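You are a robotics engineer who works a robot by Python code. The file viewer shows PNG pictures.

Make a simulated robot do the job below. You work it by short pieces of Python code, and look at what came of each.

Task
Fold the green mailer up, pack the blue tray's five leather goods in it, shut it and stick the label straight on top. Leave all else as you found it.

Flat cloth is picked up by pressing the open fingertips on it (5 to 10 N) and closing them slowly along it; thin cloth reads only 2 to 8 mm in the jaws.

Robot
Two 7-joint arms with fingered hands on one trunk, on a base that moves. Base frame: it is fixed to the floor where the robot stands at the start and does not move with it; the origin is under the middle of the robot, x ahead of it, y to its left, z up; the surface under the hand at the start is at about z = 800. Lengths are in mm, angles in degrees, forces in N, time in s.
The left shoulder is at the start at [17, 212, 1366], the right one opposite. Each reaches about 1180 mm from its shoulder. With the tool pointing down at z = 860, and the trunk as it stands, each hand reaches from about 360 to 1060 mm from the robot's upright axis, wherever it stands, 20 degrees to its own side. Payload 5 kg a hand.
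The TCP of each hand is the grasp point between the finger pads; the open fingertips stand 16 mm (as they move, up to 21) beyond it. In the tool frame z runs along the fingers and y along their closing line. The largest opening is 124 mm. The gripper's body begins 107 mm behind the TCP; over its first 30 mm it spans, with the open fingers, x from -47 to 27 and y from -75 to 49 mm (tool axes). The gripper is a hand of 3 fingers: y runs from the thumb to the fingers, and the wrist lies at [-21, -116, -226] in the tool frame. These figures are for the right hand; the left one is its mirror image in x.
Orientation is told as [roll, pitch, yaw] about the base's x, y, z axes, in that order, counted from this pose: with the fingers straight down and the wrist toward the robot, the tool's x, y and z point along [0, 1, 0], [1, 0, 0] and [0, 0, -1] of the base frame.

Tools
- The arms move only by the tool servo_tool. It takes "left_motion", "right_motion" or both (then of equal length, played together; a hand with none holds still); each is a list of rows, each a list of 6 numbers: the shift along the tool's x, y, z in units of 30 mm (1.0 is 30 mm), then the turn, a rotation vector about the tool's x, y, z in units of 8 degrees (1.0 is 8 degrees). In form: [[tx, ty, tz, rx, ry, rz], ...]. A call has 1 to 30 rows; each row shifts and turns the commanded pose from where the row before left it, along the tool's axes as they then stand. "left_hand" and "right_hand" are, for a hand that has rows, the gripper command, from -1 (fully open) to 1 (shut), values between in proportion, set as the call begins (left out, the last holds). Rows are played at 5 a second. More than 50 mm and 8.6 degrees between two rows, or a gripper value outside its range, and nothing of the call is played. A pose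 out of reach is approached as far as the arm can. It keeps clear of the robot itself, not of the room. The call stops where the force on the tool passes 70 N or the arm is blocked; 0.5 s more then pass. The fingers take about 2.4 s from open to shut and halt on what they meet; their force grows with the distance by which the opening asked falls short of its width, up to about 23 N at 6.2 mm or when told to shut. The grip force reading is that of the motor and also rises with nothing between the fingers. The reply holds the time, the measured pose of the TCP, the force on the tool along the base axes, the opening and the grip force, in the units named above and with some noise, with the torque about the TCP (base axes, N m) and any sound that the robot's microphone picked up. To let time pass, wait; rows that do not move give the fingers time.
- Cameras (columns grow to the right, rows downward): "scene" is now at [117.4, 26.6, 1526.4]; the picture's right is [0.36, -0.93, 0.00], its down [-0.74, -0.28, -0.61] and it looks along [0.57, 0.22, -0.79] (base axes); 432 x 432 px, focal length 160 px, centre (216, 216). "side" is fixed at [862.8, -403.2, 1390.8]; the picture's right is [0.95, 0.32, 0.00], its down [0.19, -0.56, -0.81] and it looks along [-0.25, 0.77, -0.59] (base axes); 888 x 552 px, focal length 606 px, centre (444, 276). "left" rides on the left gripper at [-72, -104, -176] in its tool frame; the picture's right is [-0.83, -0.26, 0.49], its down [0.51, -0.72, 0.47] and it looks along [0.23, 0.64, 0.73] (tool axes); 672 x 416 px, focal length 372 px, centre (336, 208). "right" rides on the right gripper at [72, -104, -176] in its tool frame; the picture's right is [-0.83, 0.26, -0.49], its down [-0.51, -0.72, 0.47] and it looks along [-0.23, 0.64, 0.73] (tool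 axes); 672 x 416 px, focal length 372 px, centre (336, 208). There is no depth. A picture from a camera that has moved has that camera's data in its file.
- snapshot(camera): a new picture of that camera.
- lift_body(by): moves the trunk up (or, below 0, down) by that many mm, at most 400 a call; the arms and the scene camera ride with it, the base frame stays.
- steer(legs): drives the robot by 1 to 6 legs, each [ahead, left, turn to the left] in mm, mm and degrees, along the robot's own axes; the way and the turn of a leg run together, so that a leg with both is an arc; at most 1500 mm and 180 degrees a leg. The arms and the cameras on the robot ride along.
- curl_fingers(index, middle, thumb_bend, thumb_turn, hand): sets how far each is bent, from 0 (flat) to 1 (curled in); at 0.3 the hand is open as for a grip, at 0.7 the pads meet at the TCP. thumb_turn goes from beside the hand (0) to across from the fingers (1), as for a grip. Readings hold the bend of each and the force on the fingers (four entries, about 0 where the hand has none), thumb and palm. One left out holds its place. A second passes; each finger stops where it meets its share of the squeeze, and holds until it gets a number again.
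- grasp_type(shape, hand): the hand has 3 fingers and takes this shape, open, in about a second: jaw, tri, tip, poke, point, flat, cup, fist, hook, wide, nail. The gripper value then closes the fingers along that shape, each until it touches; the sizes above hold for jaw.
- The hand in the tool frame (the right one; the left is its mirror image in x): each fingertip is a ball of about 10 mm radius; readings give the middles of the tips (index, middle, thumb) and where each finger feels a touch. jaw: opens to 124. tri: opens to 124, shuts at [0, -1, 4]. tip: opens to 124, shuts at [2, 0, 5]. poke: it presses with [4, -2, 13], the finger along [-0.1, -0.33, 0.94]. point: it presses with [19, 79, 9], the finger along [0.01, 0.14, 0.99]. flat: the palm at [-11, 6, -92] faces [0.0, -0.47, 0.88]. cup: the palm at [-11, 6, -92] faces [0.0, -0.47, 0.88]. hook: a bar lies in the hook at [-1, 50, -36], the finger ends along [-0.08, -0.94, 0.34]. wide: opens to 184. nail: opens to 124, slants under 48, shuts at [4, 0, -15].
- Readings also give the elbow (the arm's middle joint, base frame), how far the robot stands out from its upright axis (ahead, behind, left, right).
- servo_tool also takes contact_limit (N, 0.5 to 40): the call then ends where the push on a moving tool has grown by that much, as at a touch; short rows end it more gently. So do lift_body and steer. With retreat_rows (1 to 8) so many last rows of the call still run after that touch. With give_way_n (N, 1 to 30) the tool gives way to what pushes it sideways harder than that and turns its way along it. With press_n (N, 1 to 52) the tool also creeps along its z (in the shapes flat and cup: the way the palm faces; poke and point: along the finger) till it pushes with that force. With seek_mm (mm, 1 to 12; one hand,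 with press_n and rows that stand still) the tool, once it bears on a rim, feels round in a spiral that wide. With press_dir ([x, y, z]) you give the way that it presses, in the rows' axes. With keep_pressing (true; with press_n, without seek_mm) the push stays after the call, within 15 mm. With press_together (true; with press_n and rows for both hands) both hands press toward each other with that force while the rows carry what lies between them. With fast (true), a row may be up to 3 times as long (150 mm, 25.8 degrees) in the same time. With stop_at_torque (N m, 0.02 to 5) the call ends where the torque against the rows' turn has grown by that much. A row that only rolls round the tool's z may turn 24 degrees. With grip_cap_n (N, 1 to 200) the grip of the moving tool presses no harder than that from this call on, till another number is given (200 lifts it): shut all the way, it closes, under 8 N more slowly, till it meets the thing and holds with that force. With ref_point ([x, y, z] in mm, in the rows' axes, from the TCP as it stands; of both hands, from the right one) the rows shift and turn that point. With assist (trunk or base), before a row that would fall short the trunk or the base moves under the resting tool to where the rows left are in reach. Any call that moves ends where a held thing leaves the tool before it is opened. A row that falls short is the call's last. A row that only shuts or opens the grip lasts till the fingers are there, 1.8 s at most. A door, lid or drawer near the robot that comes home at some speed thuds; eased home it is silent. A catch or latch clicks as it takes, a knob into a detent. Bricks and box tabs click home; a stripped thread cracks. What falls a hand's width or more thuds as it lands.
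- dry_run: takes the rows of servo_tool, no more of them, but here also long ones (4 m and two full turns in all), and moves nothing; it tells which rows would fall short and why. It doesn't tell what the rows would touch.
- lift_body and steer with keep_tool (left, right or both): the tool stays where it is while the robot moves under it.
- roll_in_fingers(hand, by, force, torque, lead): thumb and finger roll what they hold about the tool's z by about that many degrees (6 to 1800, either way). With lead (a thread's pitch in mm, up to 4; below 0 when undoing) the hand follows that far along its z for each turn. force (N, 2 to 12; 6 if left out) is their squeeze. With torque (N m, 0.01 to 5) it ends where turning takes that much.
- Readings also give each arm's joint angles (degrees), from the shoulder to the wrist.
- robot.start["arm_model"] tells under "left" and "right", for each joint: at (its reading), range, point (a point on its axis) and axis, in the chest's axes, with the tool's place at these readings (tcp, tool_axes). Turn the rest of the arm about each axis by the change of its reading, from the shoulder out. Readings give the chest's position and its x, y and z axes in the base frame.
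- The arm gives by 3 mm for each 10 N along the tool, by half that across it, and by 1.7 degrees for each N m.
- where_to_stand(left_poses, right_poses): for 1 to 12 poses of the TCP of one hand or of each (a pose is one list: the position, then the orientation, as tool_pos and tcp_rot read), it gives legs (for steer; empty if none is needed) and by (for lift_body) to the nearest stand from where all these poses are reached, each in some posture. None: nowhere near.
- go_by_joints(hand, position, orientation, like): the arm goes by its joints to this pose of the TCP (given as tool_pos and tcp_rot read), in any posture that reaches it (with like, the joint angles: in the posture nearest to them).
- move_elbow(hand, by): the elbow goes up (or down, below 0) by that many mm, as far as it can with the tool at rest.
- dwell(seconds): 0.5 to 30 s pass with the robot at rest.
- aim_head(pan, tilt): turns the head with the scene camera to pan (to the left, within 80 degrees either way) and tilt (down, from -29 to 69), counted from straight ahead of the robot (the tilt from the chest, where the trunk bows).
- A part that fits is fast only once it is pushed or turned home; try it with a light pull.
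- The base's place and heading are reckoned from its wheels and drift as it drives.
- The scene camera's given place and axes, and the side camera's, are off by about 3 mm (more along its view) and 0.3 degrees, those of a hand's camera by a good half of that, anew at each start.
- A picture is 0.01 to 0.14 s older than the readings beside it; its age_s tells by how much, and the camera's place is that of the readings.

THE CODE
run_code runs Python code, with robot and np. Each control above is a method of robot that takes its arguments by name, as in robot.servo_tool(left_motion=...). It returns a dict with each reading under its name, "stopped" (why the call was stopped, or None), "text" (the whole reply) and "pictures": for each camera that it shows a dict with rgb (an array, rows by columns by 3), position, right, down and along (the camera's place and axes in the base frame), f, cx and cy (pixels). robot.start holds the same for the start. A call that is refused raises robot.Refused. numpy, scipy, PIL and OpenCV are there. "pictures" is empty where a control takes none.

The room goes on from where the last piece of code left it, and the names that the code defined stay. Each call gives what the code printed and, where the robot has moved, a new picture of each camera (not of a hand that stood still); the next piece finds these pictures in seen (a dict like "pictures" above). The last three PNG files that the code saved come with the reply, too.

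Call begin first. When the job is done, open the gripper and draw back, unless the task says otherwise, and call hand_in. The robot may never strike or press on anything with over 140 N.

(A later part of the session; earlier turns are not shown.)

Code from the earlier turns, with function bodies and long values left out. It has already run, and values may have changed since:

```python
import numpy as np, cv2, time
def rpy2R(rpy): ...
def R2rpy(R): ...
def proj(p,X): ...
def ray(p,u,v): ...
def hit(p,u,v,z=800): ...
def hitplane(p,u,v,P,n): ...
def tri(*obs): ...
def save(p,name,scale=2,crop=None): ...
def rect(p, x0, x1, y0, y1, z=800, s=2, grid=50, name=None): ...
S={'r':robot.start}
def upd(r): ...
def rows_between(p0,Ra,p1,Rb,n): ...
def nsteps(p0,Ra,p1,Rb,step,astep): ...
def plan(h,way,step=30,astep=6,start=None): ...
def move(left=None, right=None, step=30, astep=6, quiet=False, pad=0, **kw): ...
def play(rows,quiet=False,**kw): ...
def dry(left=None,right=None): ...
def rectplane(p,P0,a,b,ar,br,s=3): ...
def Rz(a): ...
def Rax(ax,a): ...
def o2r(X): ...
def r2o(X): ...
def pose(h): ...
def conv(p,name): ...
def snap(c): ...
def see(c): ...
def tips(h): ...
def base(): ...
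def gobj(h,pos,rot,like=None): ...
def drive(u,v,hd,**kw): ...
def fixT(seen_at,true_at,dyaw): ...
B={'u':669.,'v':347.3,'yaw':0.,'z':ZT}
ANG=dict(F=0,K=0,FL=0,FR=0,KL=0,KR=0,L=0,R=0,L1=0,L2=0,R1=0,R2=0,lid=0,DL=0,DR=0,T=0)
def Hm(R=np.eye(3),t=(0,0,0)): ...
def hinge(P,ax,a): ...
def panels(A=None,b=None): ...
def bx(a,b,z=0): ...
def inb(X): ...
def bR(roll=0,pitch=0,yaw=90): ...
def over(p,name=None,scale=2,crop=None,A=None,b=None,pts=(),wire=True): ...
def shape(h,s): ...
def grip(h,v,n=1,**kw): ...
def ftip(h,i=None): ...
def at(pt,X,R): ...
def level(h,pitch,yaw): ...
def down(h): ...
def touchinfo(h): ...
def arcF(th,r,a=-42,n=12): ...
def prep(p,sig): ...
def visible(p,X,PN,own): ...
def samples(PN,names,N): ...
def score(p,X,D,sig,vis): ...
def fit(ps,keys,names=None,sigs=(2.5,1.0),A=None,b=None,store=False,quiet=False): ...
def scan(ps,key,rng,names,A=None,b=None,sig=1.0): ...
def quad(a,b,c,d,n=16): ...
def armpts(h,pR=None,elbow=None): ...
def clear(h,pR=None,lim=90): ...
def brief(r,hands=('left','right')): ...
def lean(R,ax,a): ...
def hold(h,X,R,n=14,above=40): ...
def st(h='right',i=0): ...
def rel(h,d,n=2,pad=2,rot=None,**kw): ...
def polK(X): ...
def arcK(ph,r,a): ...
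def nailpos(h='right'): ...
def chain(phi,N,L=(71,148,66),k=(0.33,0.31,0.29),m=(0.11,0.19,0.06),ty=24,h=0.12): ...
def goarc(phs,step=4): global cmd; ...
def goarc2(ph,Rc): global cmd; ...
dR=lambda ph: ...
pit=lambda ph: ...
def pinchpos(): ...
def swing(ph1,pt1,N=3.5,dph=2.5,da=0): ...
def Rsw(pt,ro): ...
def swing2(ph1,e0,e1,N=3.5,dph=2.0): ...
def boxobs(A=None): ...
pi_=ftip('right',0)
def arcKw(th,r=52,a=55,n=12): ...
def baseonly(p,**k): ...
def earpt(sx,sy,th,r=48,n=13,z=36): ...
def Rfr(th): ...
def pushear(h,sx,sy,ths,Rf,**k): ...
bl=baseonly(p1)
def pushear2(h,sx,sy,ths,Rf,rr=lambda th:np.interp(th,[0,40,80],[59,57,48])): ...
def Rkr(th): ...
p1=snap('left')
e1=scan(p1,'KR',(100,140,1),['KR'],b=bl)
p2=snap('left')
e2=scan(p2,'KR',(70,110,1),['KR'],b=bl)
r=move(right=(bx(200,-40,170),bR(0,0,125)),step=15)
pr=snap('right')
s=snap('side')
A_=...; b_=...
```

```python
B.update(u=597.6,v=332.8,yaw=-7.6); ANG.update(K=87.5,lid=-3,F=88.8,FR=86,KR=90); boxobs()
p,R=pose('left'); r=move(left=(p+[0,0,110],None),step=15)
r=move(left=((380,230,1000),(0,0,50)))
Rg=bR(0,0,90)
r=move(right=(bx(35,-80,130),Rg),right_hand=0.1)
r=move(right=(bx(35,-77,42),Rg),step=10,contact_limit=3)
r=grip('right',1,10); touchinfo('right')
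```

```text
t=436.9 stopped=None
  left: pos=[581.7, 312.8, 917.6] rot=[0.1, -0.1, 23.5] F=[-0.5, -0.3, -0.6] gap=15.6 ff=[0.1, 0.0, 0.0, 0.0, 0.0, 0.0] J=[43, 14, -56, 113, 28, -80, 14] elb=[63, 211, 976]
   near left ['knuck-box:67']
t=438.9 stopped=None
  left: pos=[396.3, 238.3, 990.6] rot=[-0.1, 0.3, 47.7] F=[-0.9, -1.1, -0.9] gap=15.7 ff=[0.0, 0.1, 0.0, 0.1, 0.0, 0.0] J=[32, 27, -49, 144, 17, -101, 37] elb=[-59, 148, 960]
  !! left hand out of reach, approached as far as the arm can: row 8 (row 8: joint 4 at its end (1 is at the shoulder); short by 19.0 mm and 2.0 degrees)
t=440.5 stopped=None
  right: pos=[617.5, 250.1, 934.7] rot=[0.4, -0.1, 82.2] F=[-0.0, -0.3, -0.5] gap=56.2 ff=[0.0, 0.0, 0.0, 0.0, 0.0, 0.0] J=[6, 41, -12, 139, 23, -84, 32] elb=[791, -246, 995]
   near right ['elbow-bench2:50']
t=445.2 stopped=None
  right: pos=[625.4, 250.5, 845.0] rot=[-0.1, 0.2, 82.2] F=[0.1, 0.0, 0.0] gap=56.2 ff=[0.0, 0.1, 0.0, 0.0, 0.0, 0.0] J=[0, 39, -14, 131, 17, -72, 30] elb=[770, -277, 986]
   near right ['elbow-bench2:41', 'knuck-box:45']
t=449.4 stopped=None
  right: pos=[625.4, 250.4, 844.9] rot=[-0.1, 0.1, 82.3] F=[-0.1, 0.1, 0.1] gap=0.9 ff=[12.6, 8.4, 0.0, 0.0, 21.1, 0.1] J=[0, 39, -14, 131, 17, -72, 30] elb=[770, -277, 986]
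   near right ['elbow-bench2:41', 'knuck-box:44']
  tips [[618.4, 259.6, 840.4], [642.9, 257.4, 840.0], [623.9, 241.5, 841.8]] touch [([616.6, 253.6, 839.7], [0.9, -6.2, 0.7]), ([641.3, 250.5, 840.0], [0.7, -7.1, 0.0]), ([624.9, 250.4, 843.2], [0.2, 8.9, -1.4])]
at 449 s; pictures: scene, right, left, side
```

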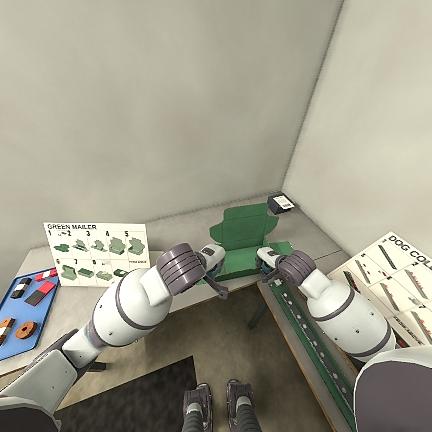

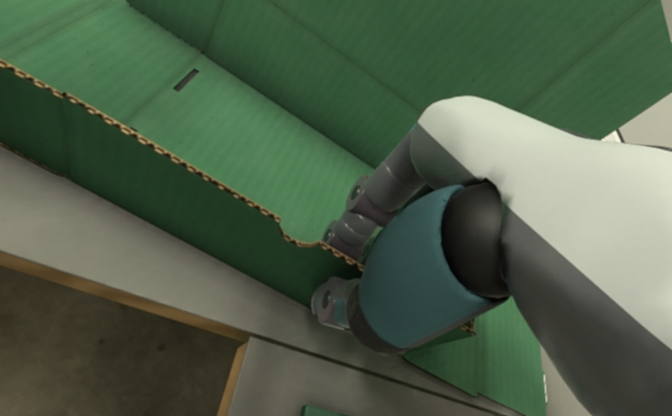

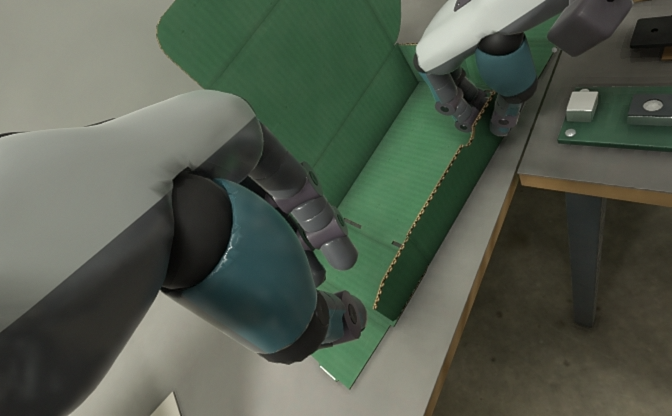

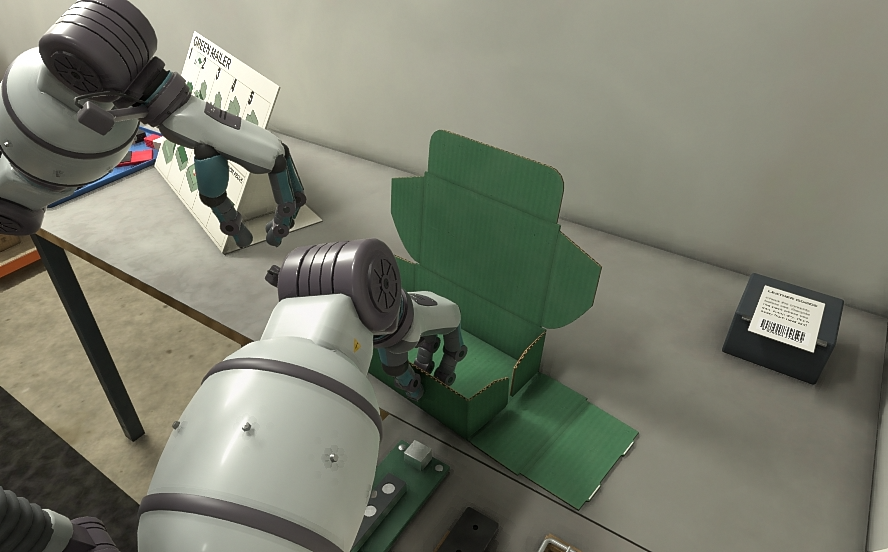

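```python
def slidebox(h,poses,step=8,**kw):
    p,R=pose(h); q=inb(p); Rb=Rz(-B['yaw'])@R; way=[]; cur=np.array([B['u'],B['v'],B['yaw']])
    for t in poses:
        t=np.array(t,float); n=max(1,int(abs(t[2]-cur[2])/6))
        for k in range(1,n+1):
            c=cur+(t-cur)*k/n; way.append((Rz(c[2])@q+[c[0],c[1],B['z']],Rz(c[2])@Rb))
        cur=t
    r=play({h:plan(h,way,step=step,astep=3)},contact_limit=6,**kw)
    if not r['stopped']: B.update(u=cur[0],v=cur[1],yaw=cur[2]); boxobs()
    return r
r=slidebox('right',[(575,450,-2)])
r=drive(275,-290,base()[1],keep_tool='right')
r=slidebox('right',[(540,455,35)])
```

```text
t=454.7 stopped=None
  right: pos=[610.2, 370.9, 844.5] rot=[-0.3, 0.1, 87.9] F=[-0.1, -0.1, 0.2] gap=0.6 ff=[12.8, 8.9, 0.1, 0.1, 21.7, 0.1] J=[18, 33, -22, 118, 21, -74, 22] elb=[753, -157, 963]
   near right ['elbow-bench2:19', 'knuck-box:-9']
t=458.6 stopped=None
  left: pos=[389.2, 89.1, 991.5] rot=[0.0, 0.3, 47.7] F=[-0.2, -0.1, -0.3] gap=15.7 ff=[0.1, 0.1, 0.1, 0.0, 0.0, 0.0] J=[32, 27, -49, 144, 17, -101, 37] elb=[-64, 3, 961]
  right: pos=[609.8, 369.0, 846.5] rot=[-0.3, 0.1, 87.9] F=[0.3, 0.2, 0.0] gap=0.5 ff=[13.1, 8.3, 0.0, 0.0, 21.2, 0.0] J=[34, 24, -26, 98, 22, -72, 16] elb=[712, -170, 970]
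   near right ['elbow-bench2:25', 'knuck-box:45']
base (array([ 278.89068022, -289.59914018]), np.float64(75.7))
t=462.8 stopped=None
  right: pos=[617.2, 411.1, 845.4] rot=[-0.6, 0.1, 124.9] F=[-0.2, 0.0, 0.5] gap=0.7 ff=[14.6, 6.7, 0.1, 0.0, 21.2, 0.0] J=[45, 27, -32, 82, 55, -66, -27] elb=[747, -108, 1023]
   near right ['elbow-bench2:78', 'knuck-box:61']
at 463 s; pictures: scene, right, left, side
```

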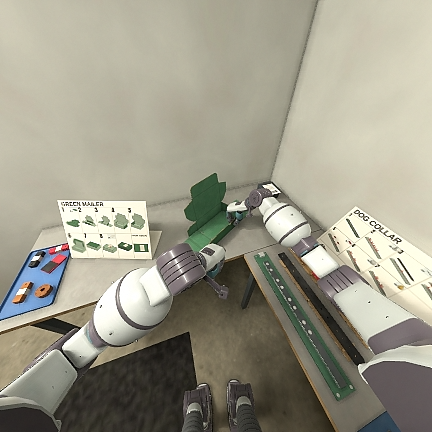

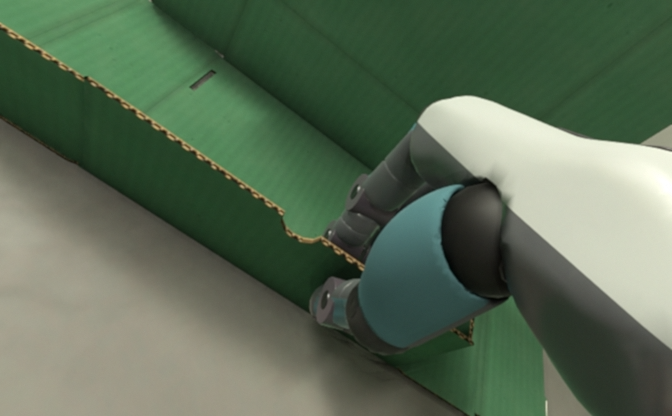

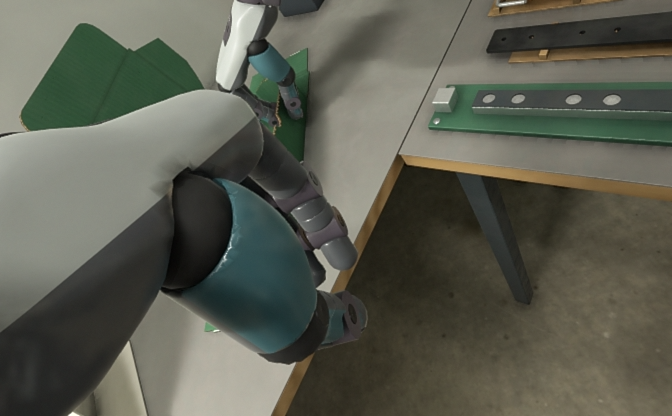

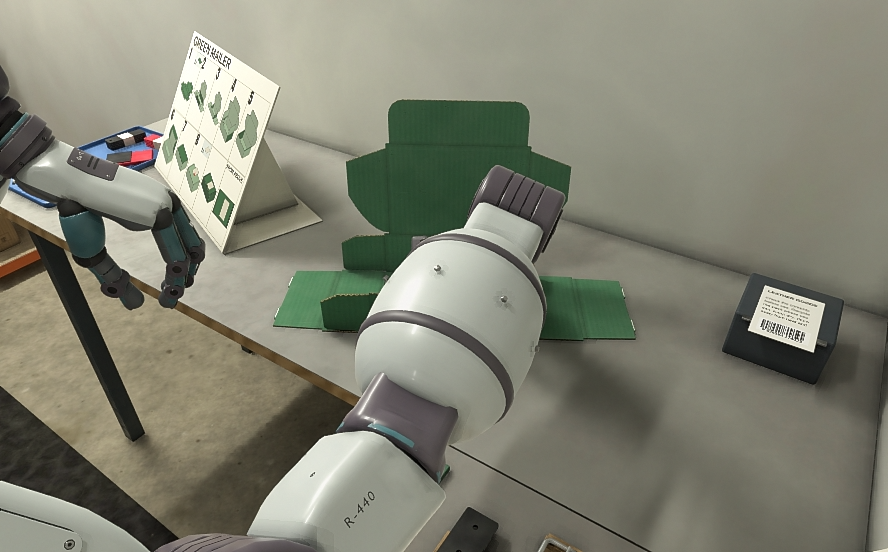

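```python
ps=snap('side'); pc=snap('scene'); pl=snap('left')
over(ps,'a.png',1.5); over(pc,'b.png',2.5); over(pl,'c.png',1.5)
brief(S['r']); print(base())
```

```text
t=462.8 stopped=None
  left: pos=[389.4, 89.3, 991.3] rot=[-0.1, 0.4, 47.7] F=[0.5, 0.9, -0.5] gap=15.7 ff=[0.1, 0.0, 0.0, 0.0, 0.0, 0.1] J=[32, 27, -49, 144, 17, -101, 37] elb=[-64, 3, 961]
  right: pos=[617.2, 411.1, 845.4] rot=[-0.6, 0.1, 124.9] F=[-0.2, 0.0, 0.5] gap=0.7 ff=[14.6, 6.7, 0.1, 0.0, 21.2, 0.0] J=[45, 27, -32, 82, 55, -66, -27] elb=[747, -108, 1023]
   near right ['elbow-bench2:78', 'knuck-box:44']
(array([ 278.89068022, -289.59914018]), np.float64(75.7))
at 463 s; pictures: a.png, b.png, c.png
```

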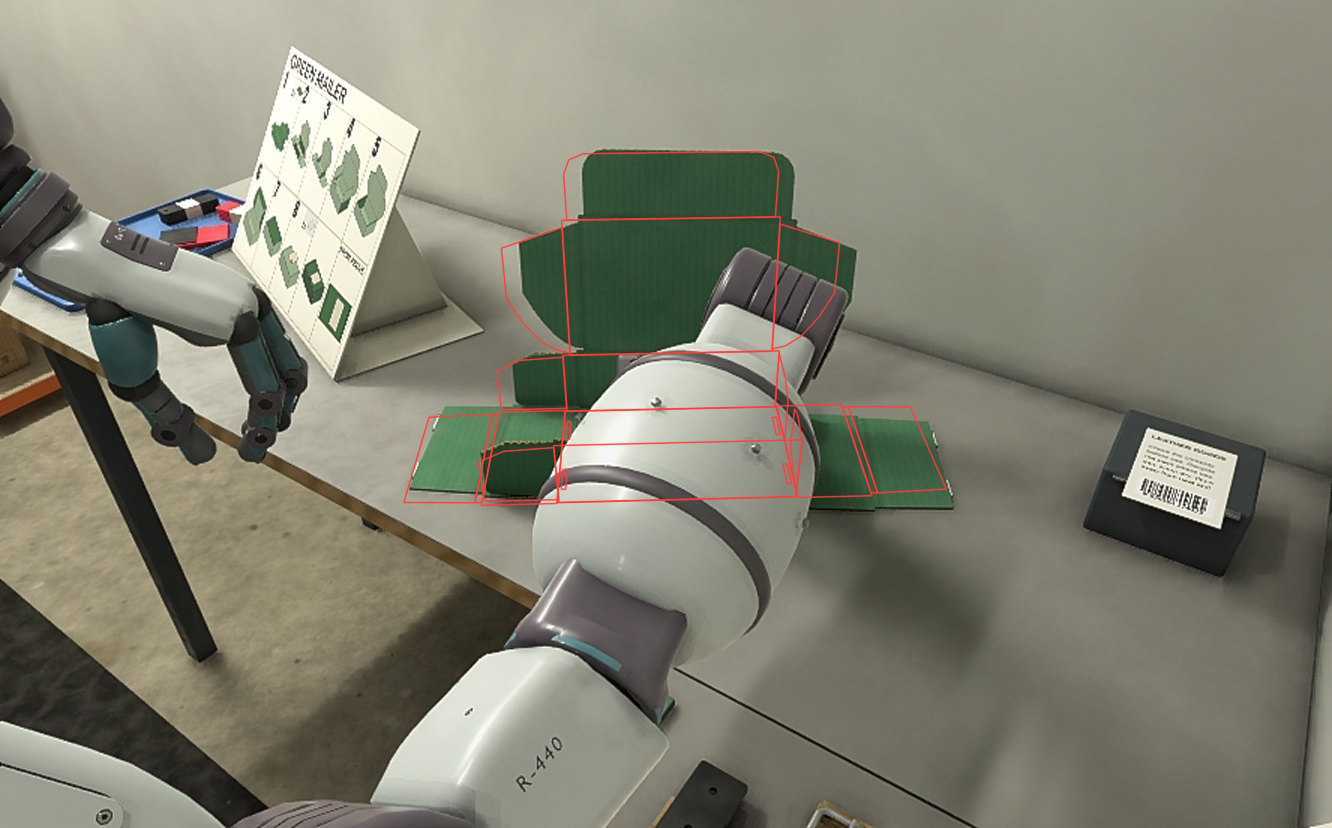

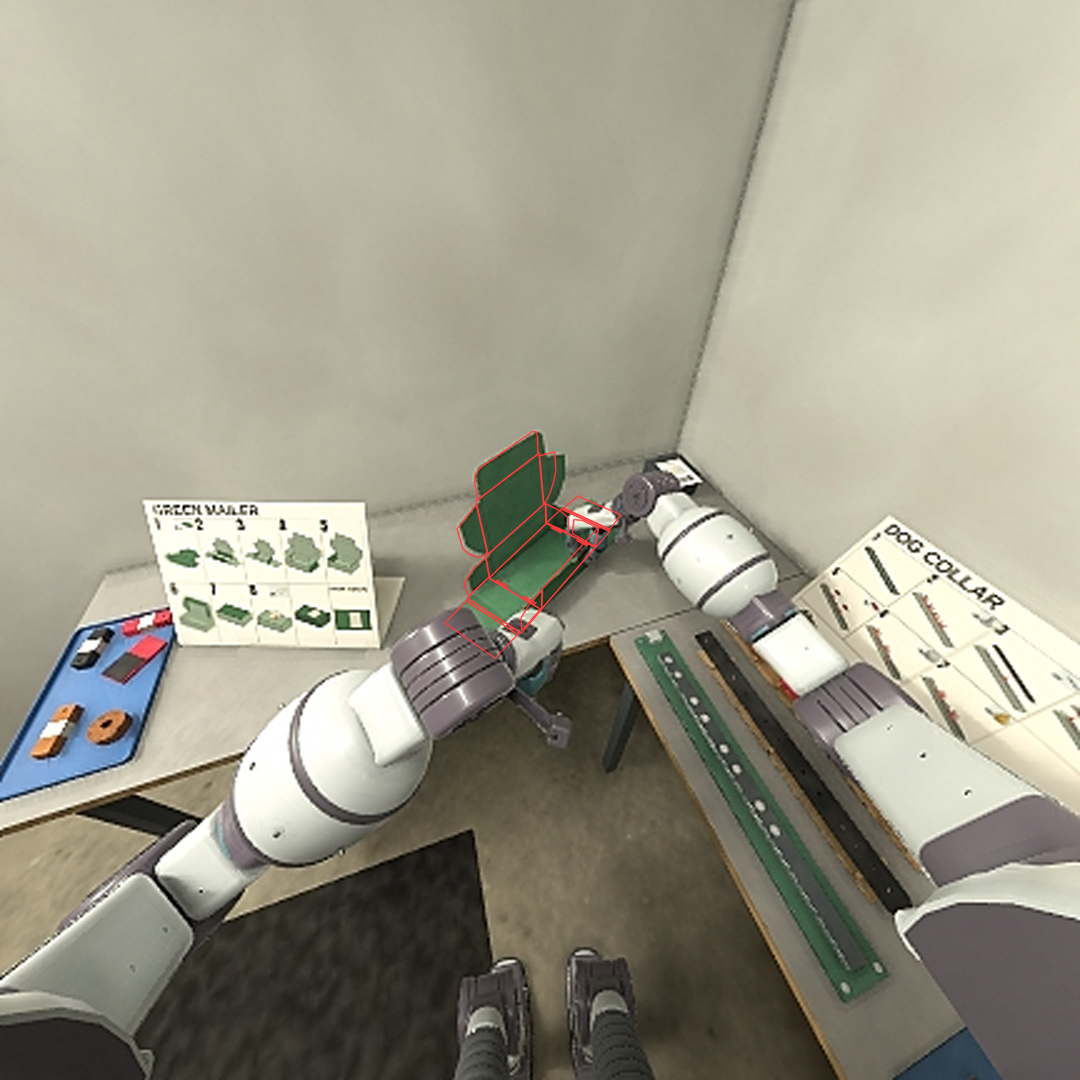

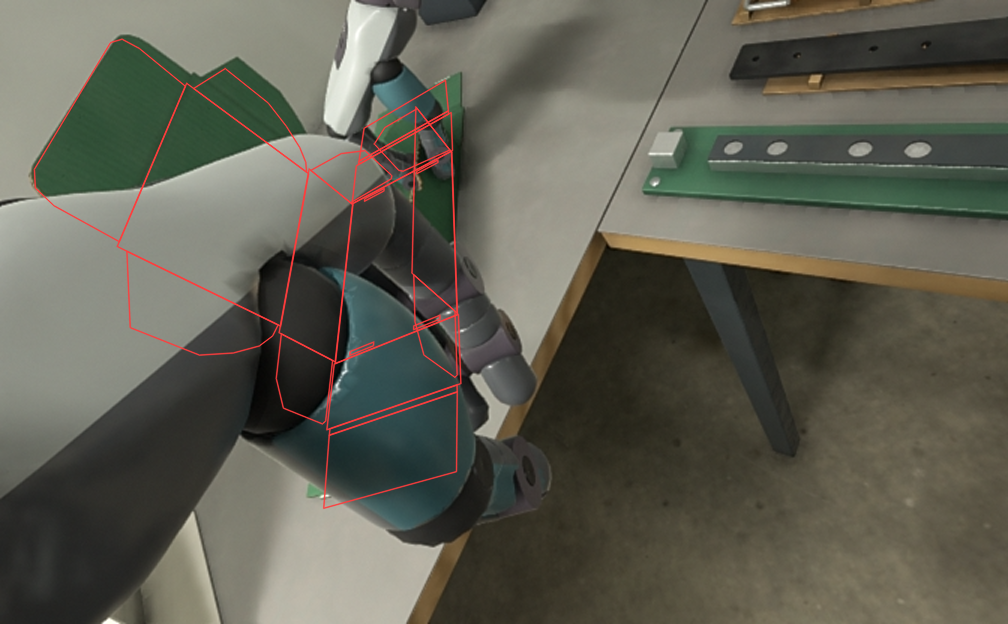

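```python
A,b=fit([ps],['u','v','yaw'],['L','L2','R','R2','lid','T','DL','DR','KL','FL'],sigs=(4,2,1),b=dict(u=548,v=452,yaw=29))
over(ps,'a.png',2,crop=(240,80,680,380),A=A,b=b)
A2,b2=fit([pc,pl],['u','v','yaw'],['L','L2','R','R2','lid','T','DL','DR','KL','FL','base'],sigs=(2,1),b=b)
over(pc,'b.png',6,crop=(160,160,280,280),A=A2,b=b2); over(pl,'c.png',1.5,A=A2,b=b2)
```

```text
fit ['side'] {'u': 547.5, 'v': 456.6, 'yaw': 29.8} 499
fit ['scene', 'left'] {'u': 546.4, 'v': 452.1, 'yaw': 31.7} 769
at 463 s; pictures: a.png, b.png, c.png
```

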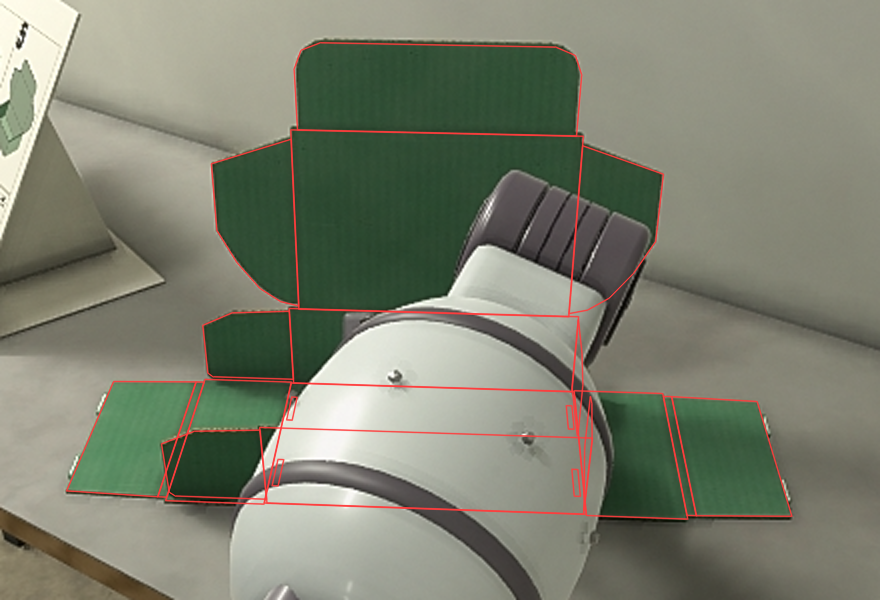

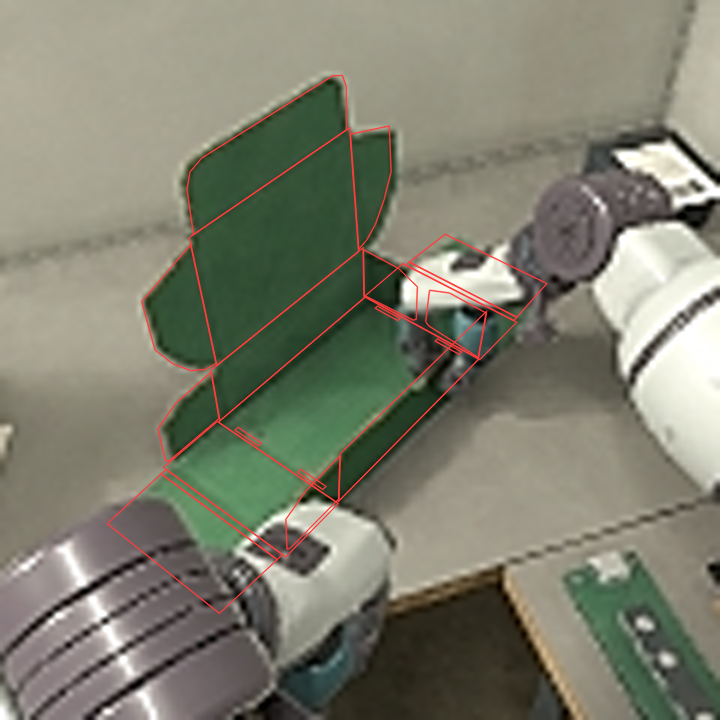

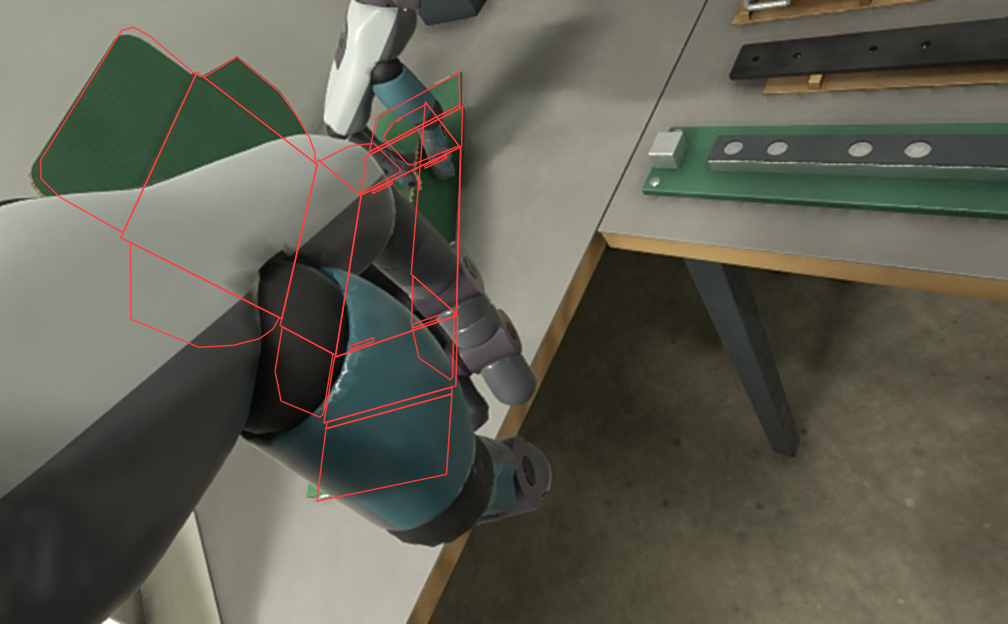

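```python
B.update(u=547.5,v=456.,yaw=30.); boxobs()
r=slidebox('right',[(530,445,52),(515,432,70)])
ps=snap('side'); pc=snap('scene'); pl=snap('left')
over(ps,'a.png',1.5); over(pc,'b.png',6,crop=(160,160,280,300)); over(pl,'c.png',1.5)
```

```text
t=466.2 stopped=None
  right: pos=[596.6, 443.1, 846.4] rot=[-0.7, -0.3, 164.9] F=[-0.2, 0.1, 0.6] gap=0.4 ff=[14.4, 7.0, 0.0, 0.1, 21.1, 0.0] J=[58, 20, -37, 58, 74, -81, -74] elb=[715, -9, 1073]
   near right ['knuck-box:62']
at 466 s; pictures: scene, right, side, a.png, b.png, c.png
```

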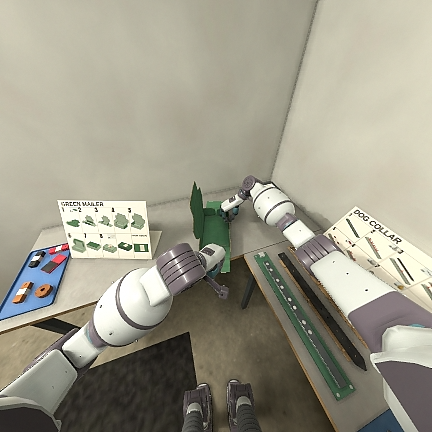

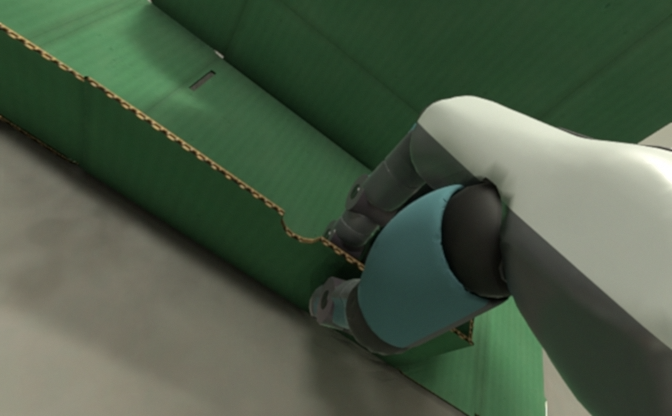

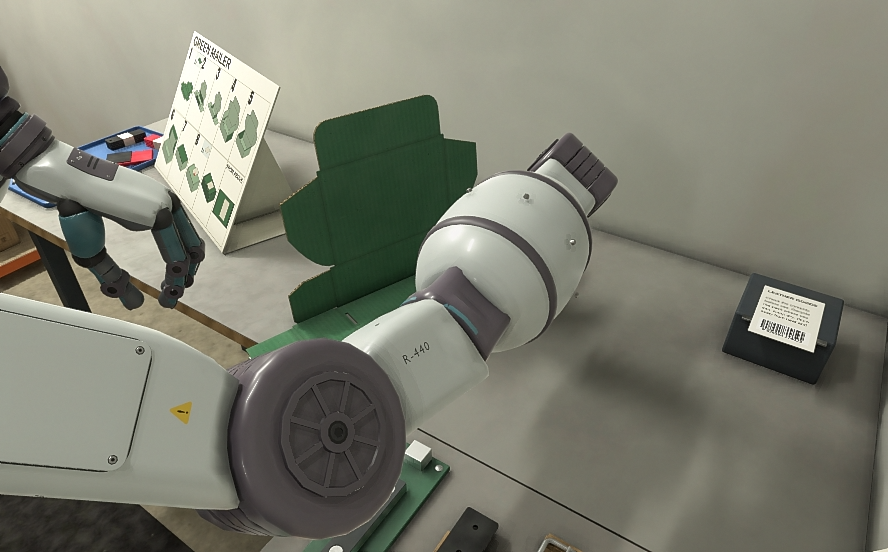

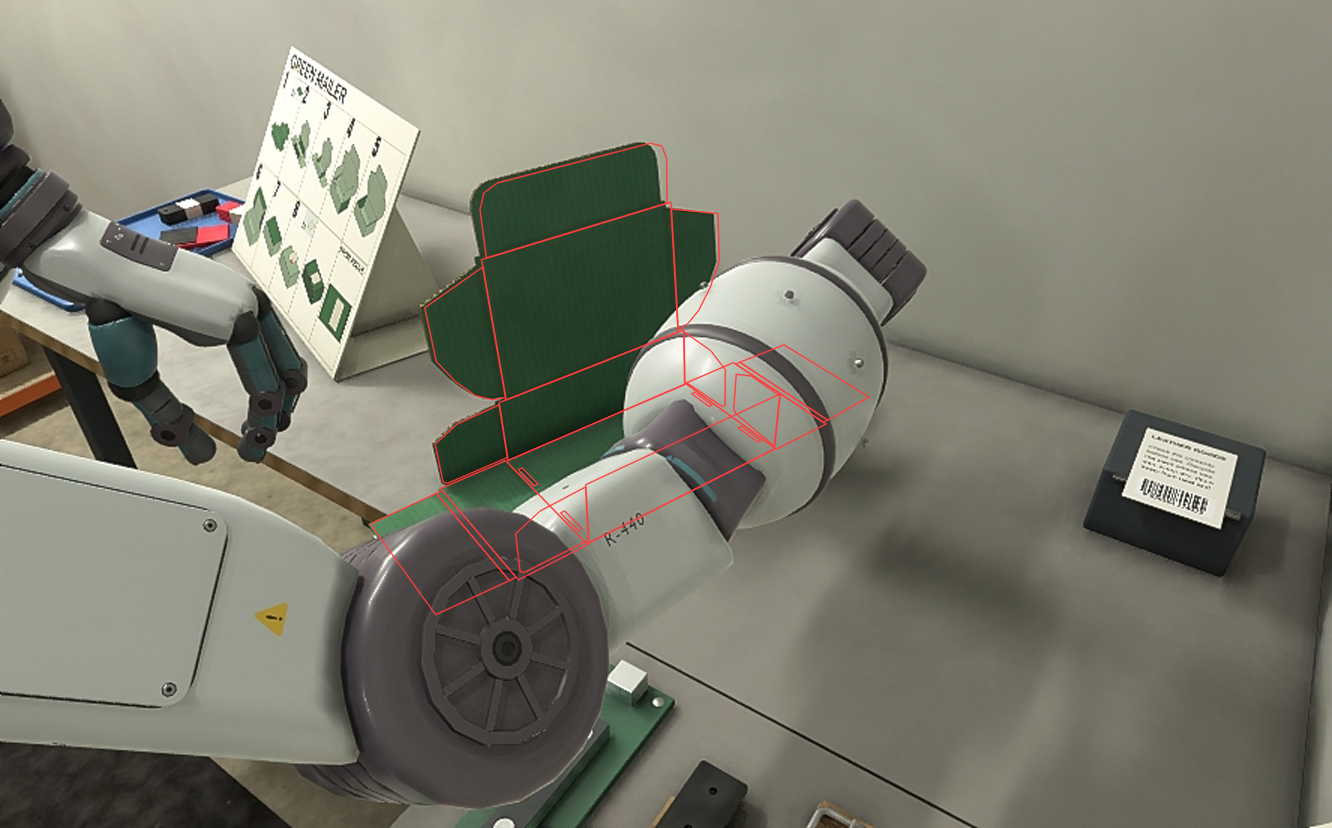

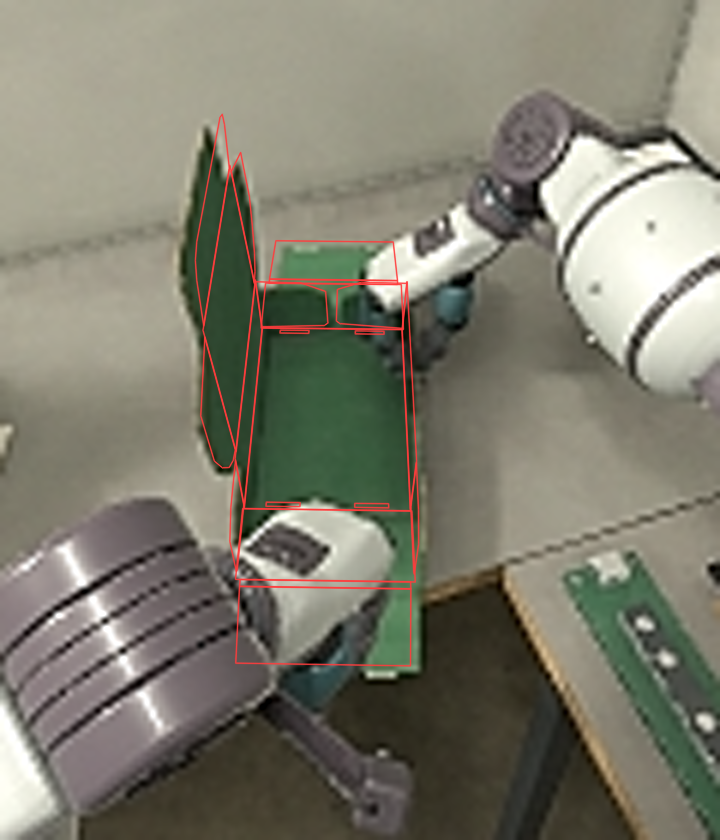

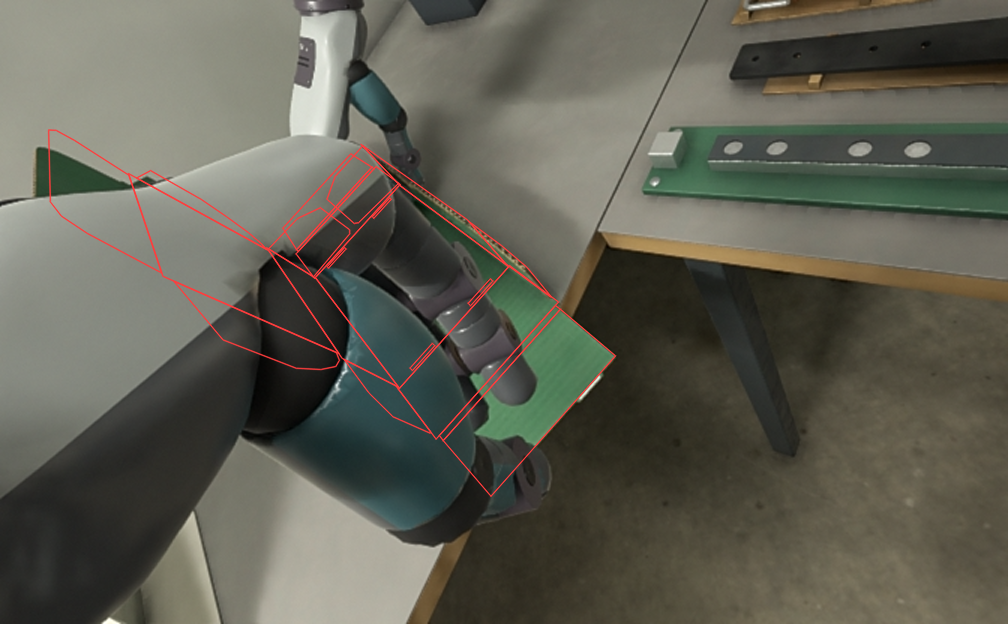

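```python
r=grip('right',0.45,6); 
rel('right',(0,0,65),n=3,pad=0); brief(S['r'],('right',))
r=move(right=(bx(45,-10,110),bR(0,0,85)),right_hand=0.75,pad=4)
ps=snap('side'); pr=snap('right'); pl=snap('left')
A,b=fit([pr,pl],['u','v','yaw'],['base','L','L2','slotL1','slotL-1','slotR1','slotR-1','R','R2'],sigs=(2,0.8))
A2,b2=fit([ps],['u','v','yaw','lid','T'],['L','L2','lid','T','DL','DR','KL','base'],sigs=(2,0.8))
over(ps,'a.png',2,crop=(220,80,620,430),A=A2,b=b2); over(pr,'b.png',1.5,A=A,b=b)
```

```text
t=468.9 stopped=None
  right: pos=[596.6, 442.9, 846.5] rot=[-0.7, -0.2, 164.9] F=[-0.1, -0.1, 0.2] gap=33.0 ff=[0.1, 0.0, 0.0, 0.0, 0.1, 0.0] J=[58, 20, -37, 58, 74, -81, -74] elb=[715, -9, 1073]
   near right ['knuck-box:47']
t=469.9 stopped=None
  right: pos=[596.9, 443.7, 909.1] rot=[-0.7, -0.2, 164.9] F=[0.1, -0.5, -0.8] gap=33.0 ff=[0.0, 0.1, 0.0, 0.1, 0.0, 0.0] J=[60, 22, -36, 64, 75, -85, -69] elb=[731, -8, 1089]
t=471.4 stopped=None
  right: pos=[539.9, 471.5, 912.9] rot=[0.3, 0.2, 155.1] F=[-0.2, 0.3, -0.1] gap=13.0 ff=[0.1, 0.1, 0.0, 0.0, 0.0, 0.0] J=[61, 18, -38, 65, 70, -79, -56] elb=[706, 6, 1088]
   near right ['knuck-box:43']
fit ['right', 'left'] {'u': 513.9, 'v': 431.9, 'yaw': 70.1} 296
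fit ['side'] {'u': 516.2, 'v': 431.4, 'yaw': 70.6, 'lid': -8.4, 'T': 9.5} 195
at 471 s; pictures: scene, right, side, a.png, b.png
```

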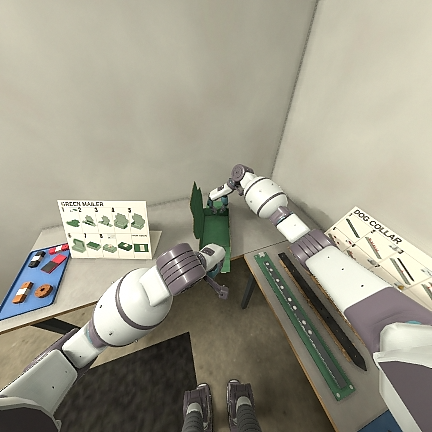

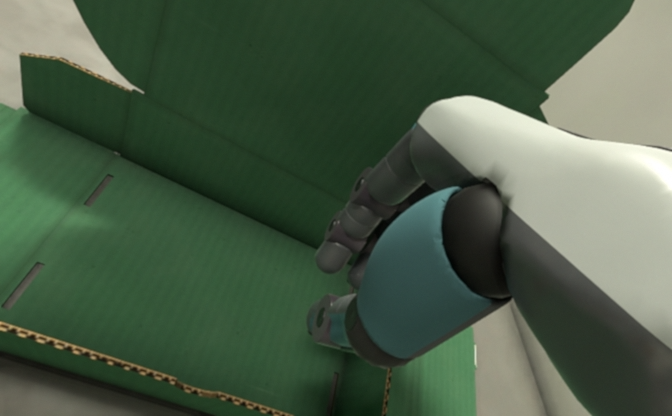

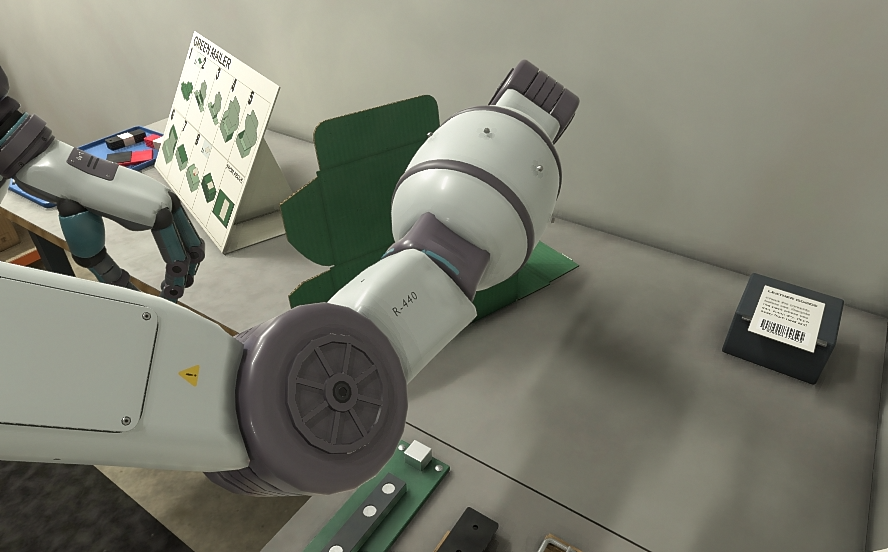

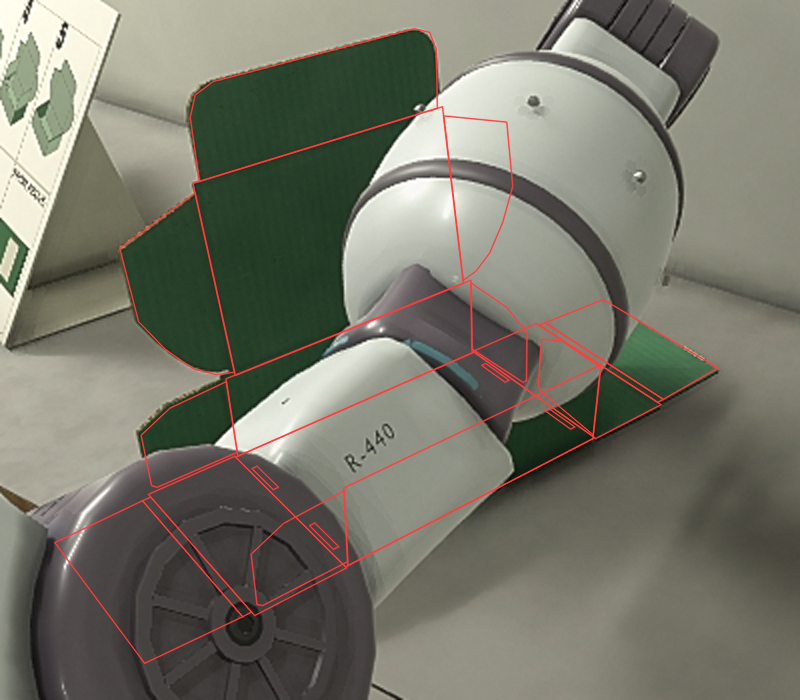

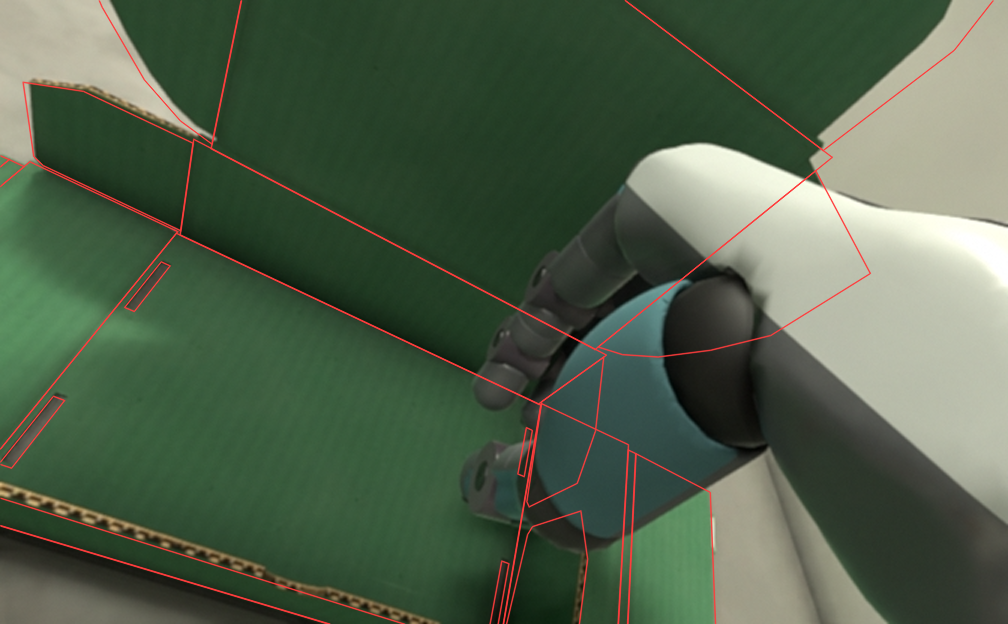

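```python
B.update(u=514.2,v=431.8,yaw=70.2)
A,b=fit([pr,ps],['K','lid','T'],['K','KL','lid','T','DL','DR'],sigs=(2,0.8),A=dict(lid=-7,T=6))
ANG.update(K=A['K'],lid=A['lid'],T=A['T'])
scan([pr],'F',(80,98,0.5),['F'])
boxobs()
print(ftip('right'))
r=hold('right',bx(45,-5,9),bR(0,0,85),n=20,above=30); brief(r)
```

```text
fit ['right', 'side'] {'K': 84.9, 'lid': -4.7, 'T': 10.8} 312
scan F [(92.5, np.float64(83.7)), (89.5, np.float64(78.1)), (84.0, np.float64(70.6))]
[[  7.6  16.9   5.4]
 [-15.5  16.9   4.6]
 [  0.1 -19.5   4.3]]
t=476.9 stopped=None
  right: pos=[552.2, 473.8, 819.4] rot=[0.2, 0.3, 155.2] F=[1.4, 0.1, 17.2] gap=14.0 ff=[4.5, 0.0, 0.0, 0.0, 15.0, 0.0] J=[59, 16, -38, 54, 70, -74, -65] elb=[681, 5, 1071]
   near right ['knuck-box:50']
  tips [[533.2, 473.0, 814.0], [543.3, 494.9, 814.7], [568.5, 466.9, 816.1]] touch [([530.1, 467.7, 803.7], [6.1, 0.6, 10.4]), None, ([571.3, 460.3, 802.4], [4.7, -5.2, 13.7])]
t=476.9 stopped=None
  left: pos=[388.4, 90.8, 990.5] rot=[0.0, 0.3, 47.6] F=[-0.0, -0.2, -0.0] gap=15.7 ff=[0.0, 0.1, 0.0, 0.0, 0.0, 0.0] J=[32, 27, -49, 144, 17, -101, 37] elb=[-65, 2, 964]
  right: pos=[552.2, 473.8, 819.4] rot=[0.2, 0.3, 155.2] F=[1.4, 0.1, 17.2] gap=14.0 ff=[4.5, 0.0, 0.0, 0.0, 15.0, 0.0] J=[59, 16, -38, 54, 70, -74, -65] elb=[681, 5, 1071]
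   near right ['knuck-box:50']
at 477 s; pictures: scene, right, side
```

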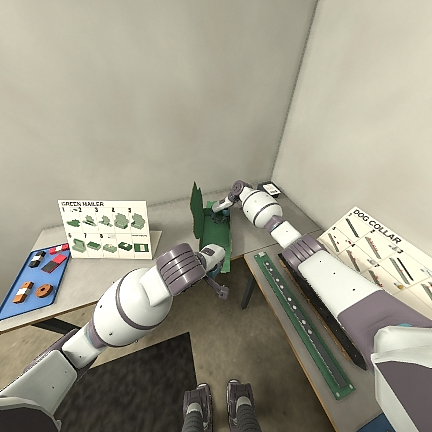

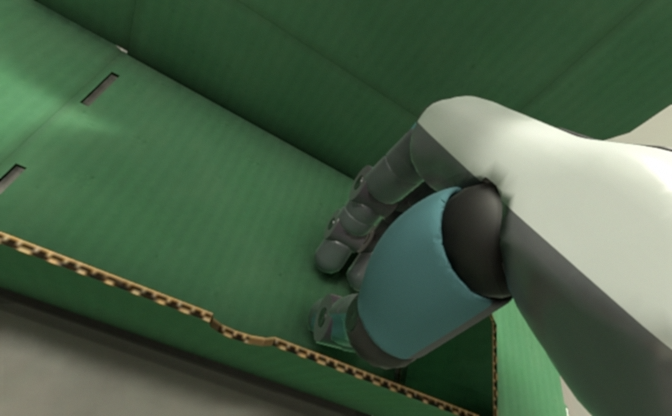

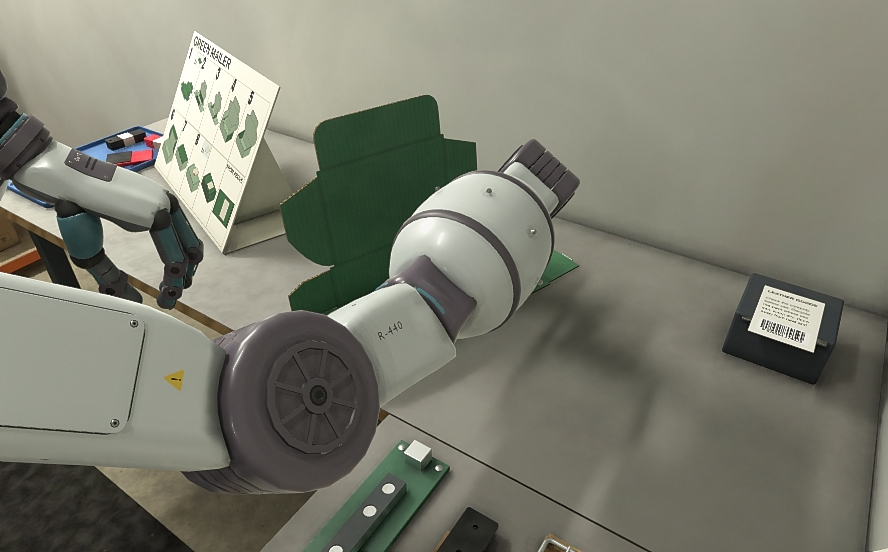

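```python
shape('left','point'); print(ftip('left'))
def RfL(th): return bR(0,float(np.interp(th,[0,60,130],[0,-6,-10])),float(np.interp(th,[0,60,130],[-5,0,-12])))
rr=lambda th:float(np.interp(th,[0,40,80],[57,55,48]))
w0=at(ftip('left',0),earpt(-1,-1,-10,r=57,z=105),RfL(0))
w1=at(ftip('left',0),earpt(-1,-1,-10,r=57,z=42),RfL(0))
way=[w0,w1]+[at(ftip('left',0),earpt(-1,-1,th,r=rr(th),z=40),RfL(th)) for th in (30,60,90,130)]
for w in way: print(w[0].round(), (w[0]+w[1]@[-72,-104,-176]).round(), (w[0]+w[1]@[21,-116,-226]).round())
dry(left=way);
```

```text
[[-19.2  82.   -1.9]
 [ 14.1 -10.2 -62.4]
 [-24.1  39.  -31.8]]
[498. 173. 906.] [ 519.   48. 1082.] [ 430.   76. 1132.]
[498. 173. 843.] [ 519.   48. 1019.] [ 430.   76. 1069.]
[464. 183. 837.] [ 487.   51. 1007.] [ 396.   73. 1056.]
[452. 206. 833.] [479.  67. 997.] [ 385.   82. 1045.]
[445. 236. 830.] [457.  91. 991.] [ 365.  113. 1038.]
[452. 274. 827.] [443. 123. 982.] [ 353.  155. 1029.]
every row is in reach
left fingertips at the last pose, as now bent (base frame): [[598.0, 178.0, 842.0], [501.0, 135.0, 887.0], [566.0, 143.0, 865.0]]
at 479 s; pictures: scene, left, side
```

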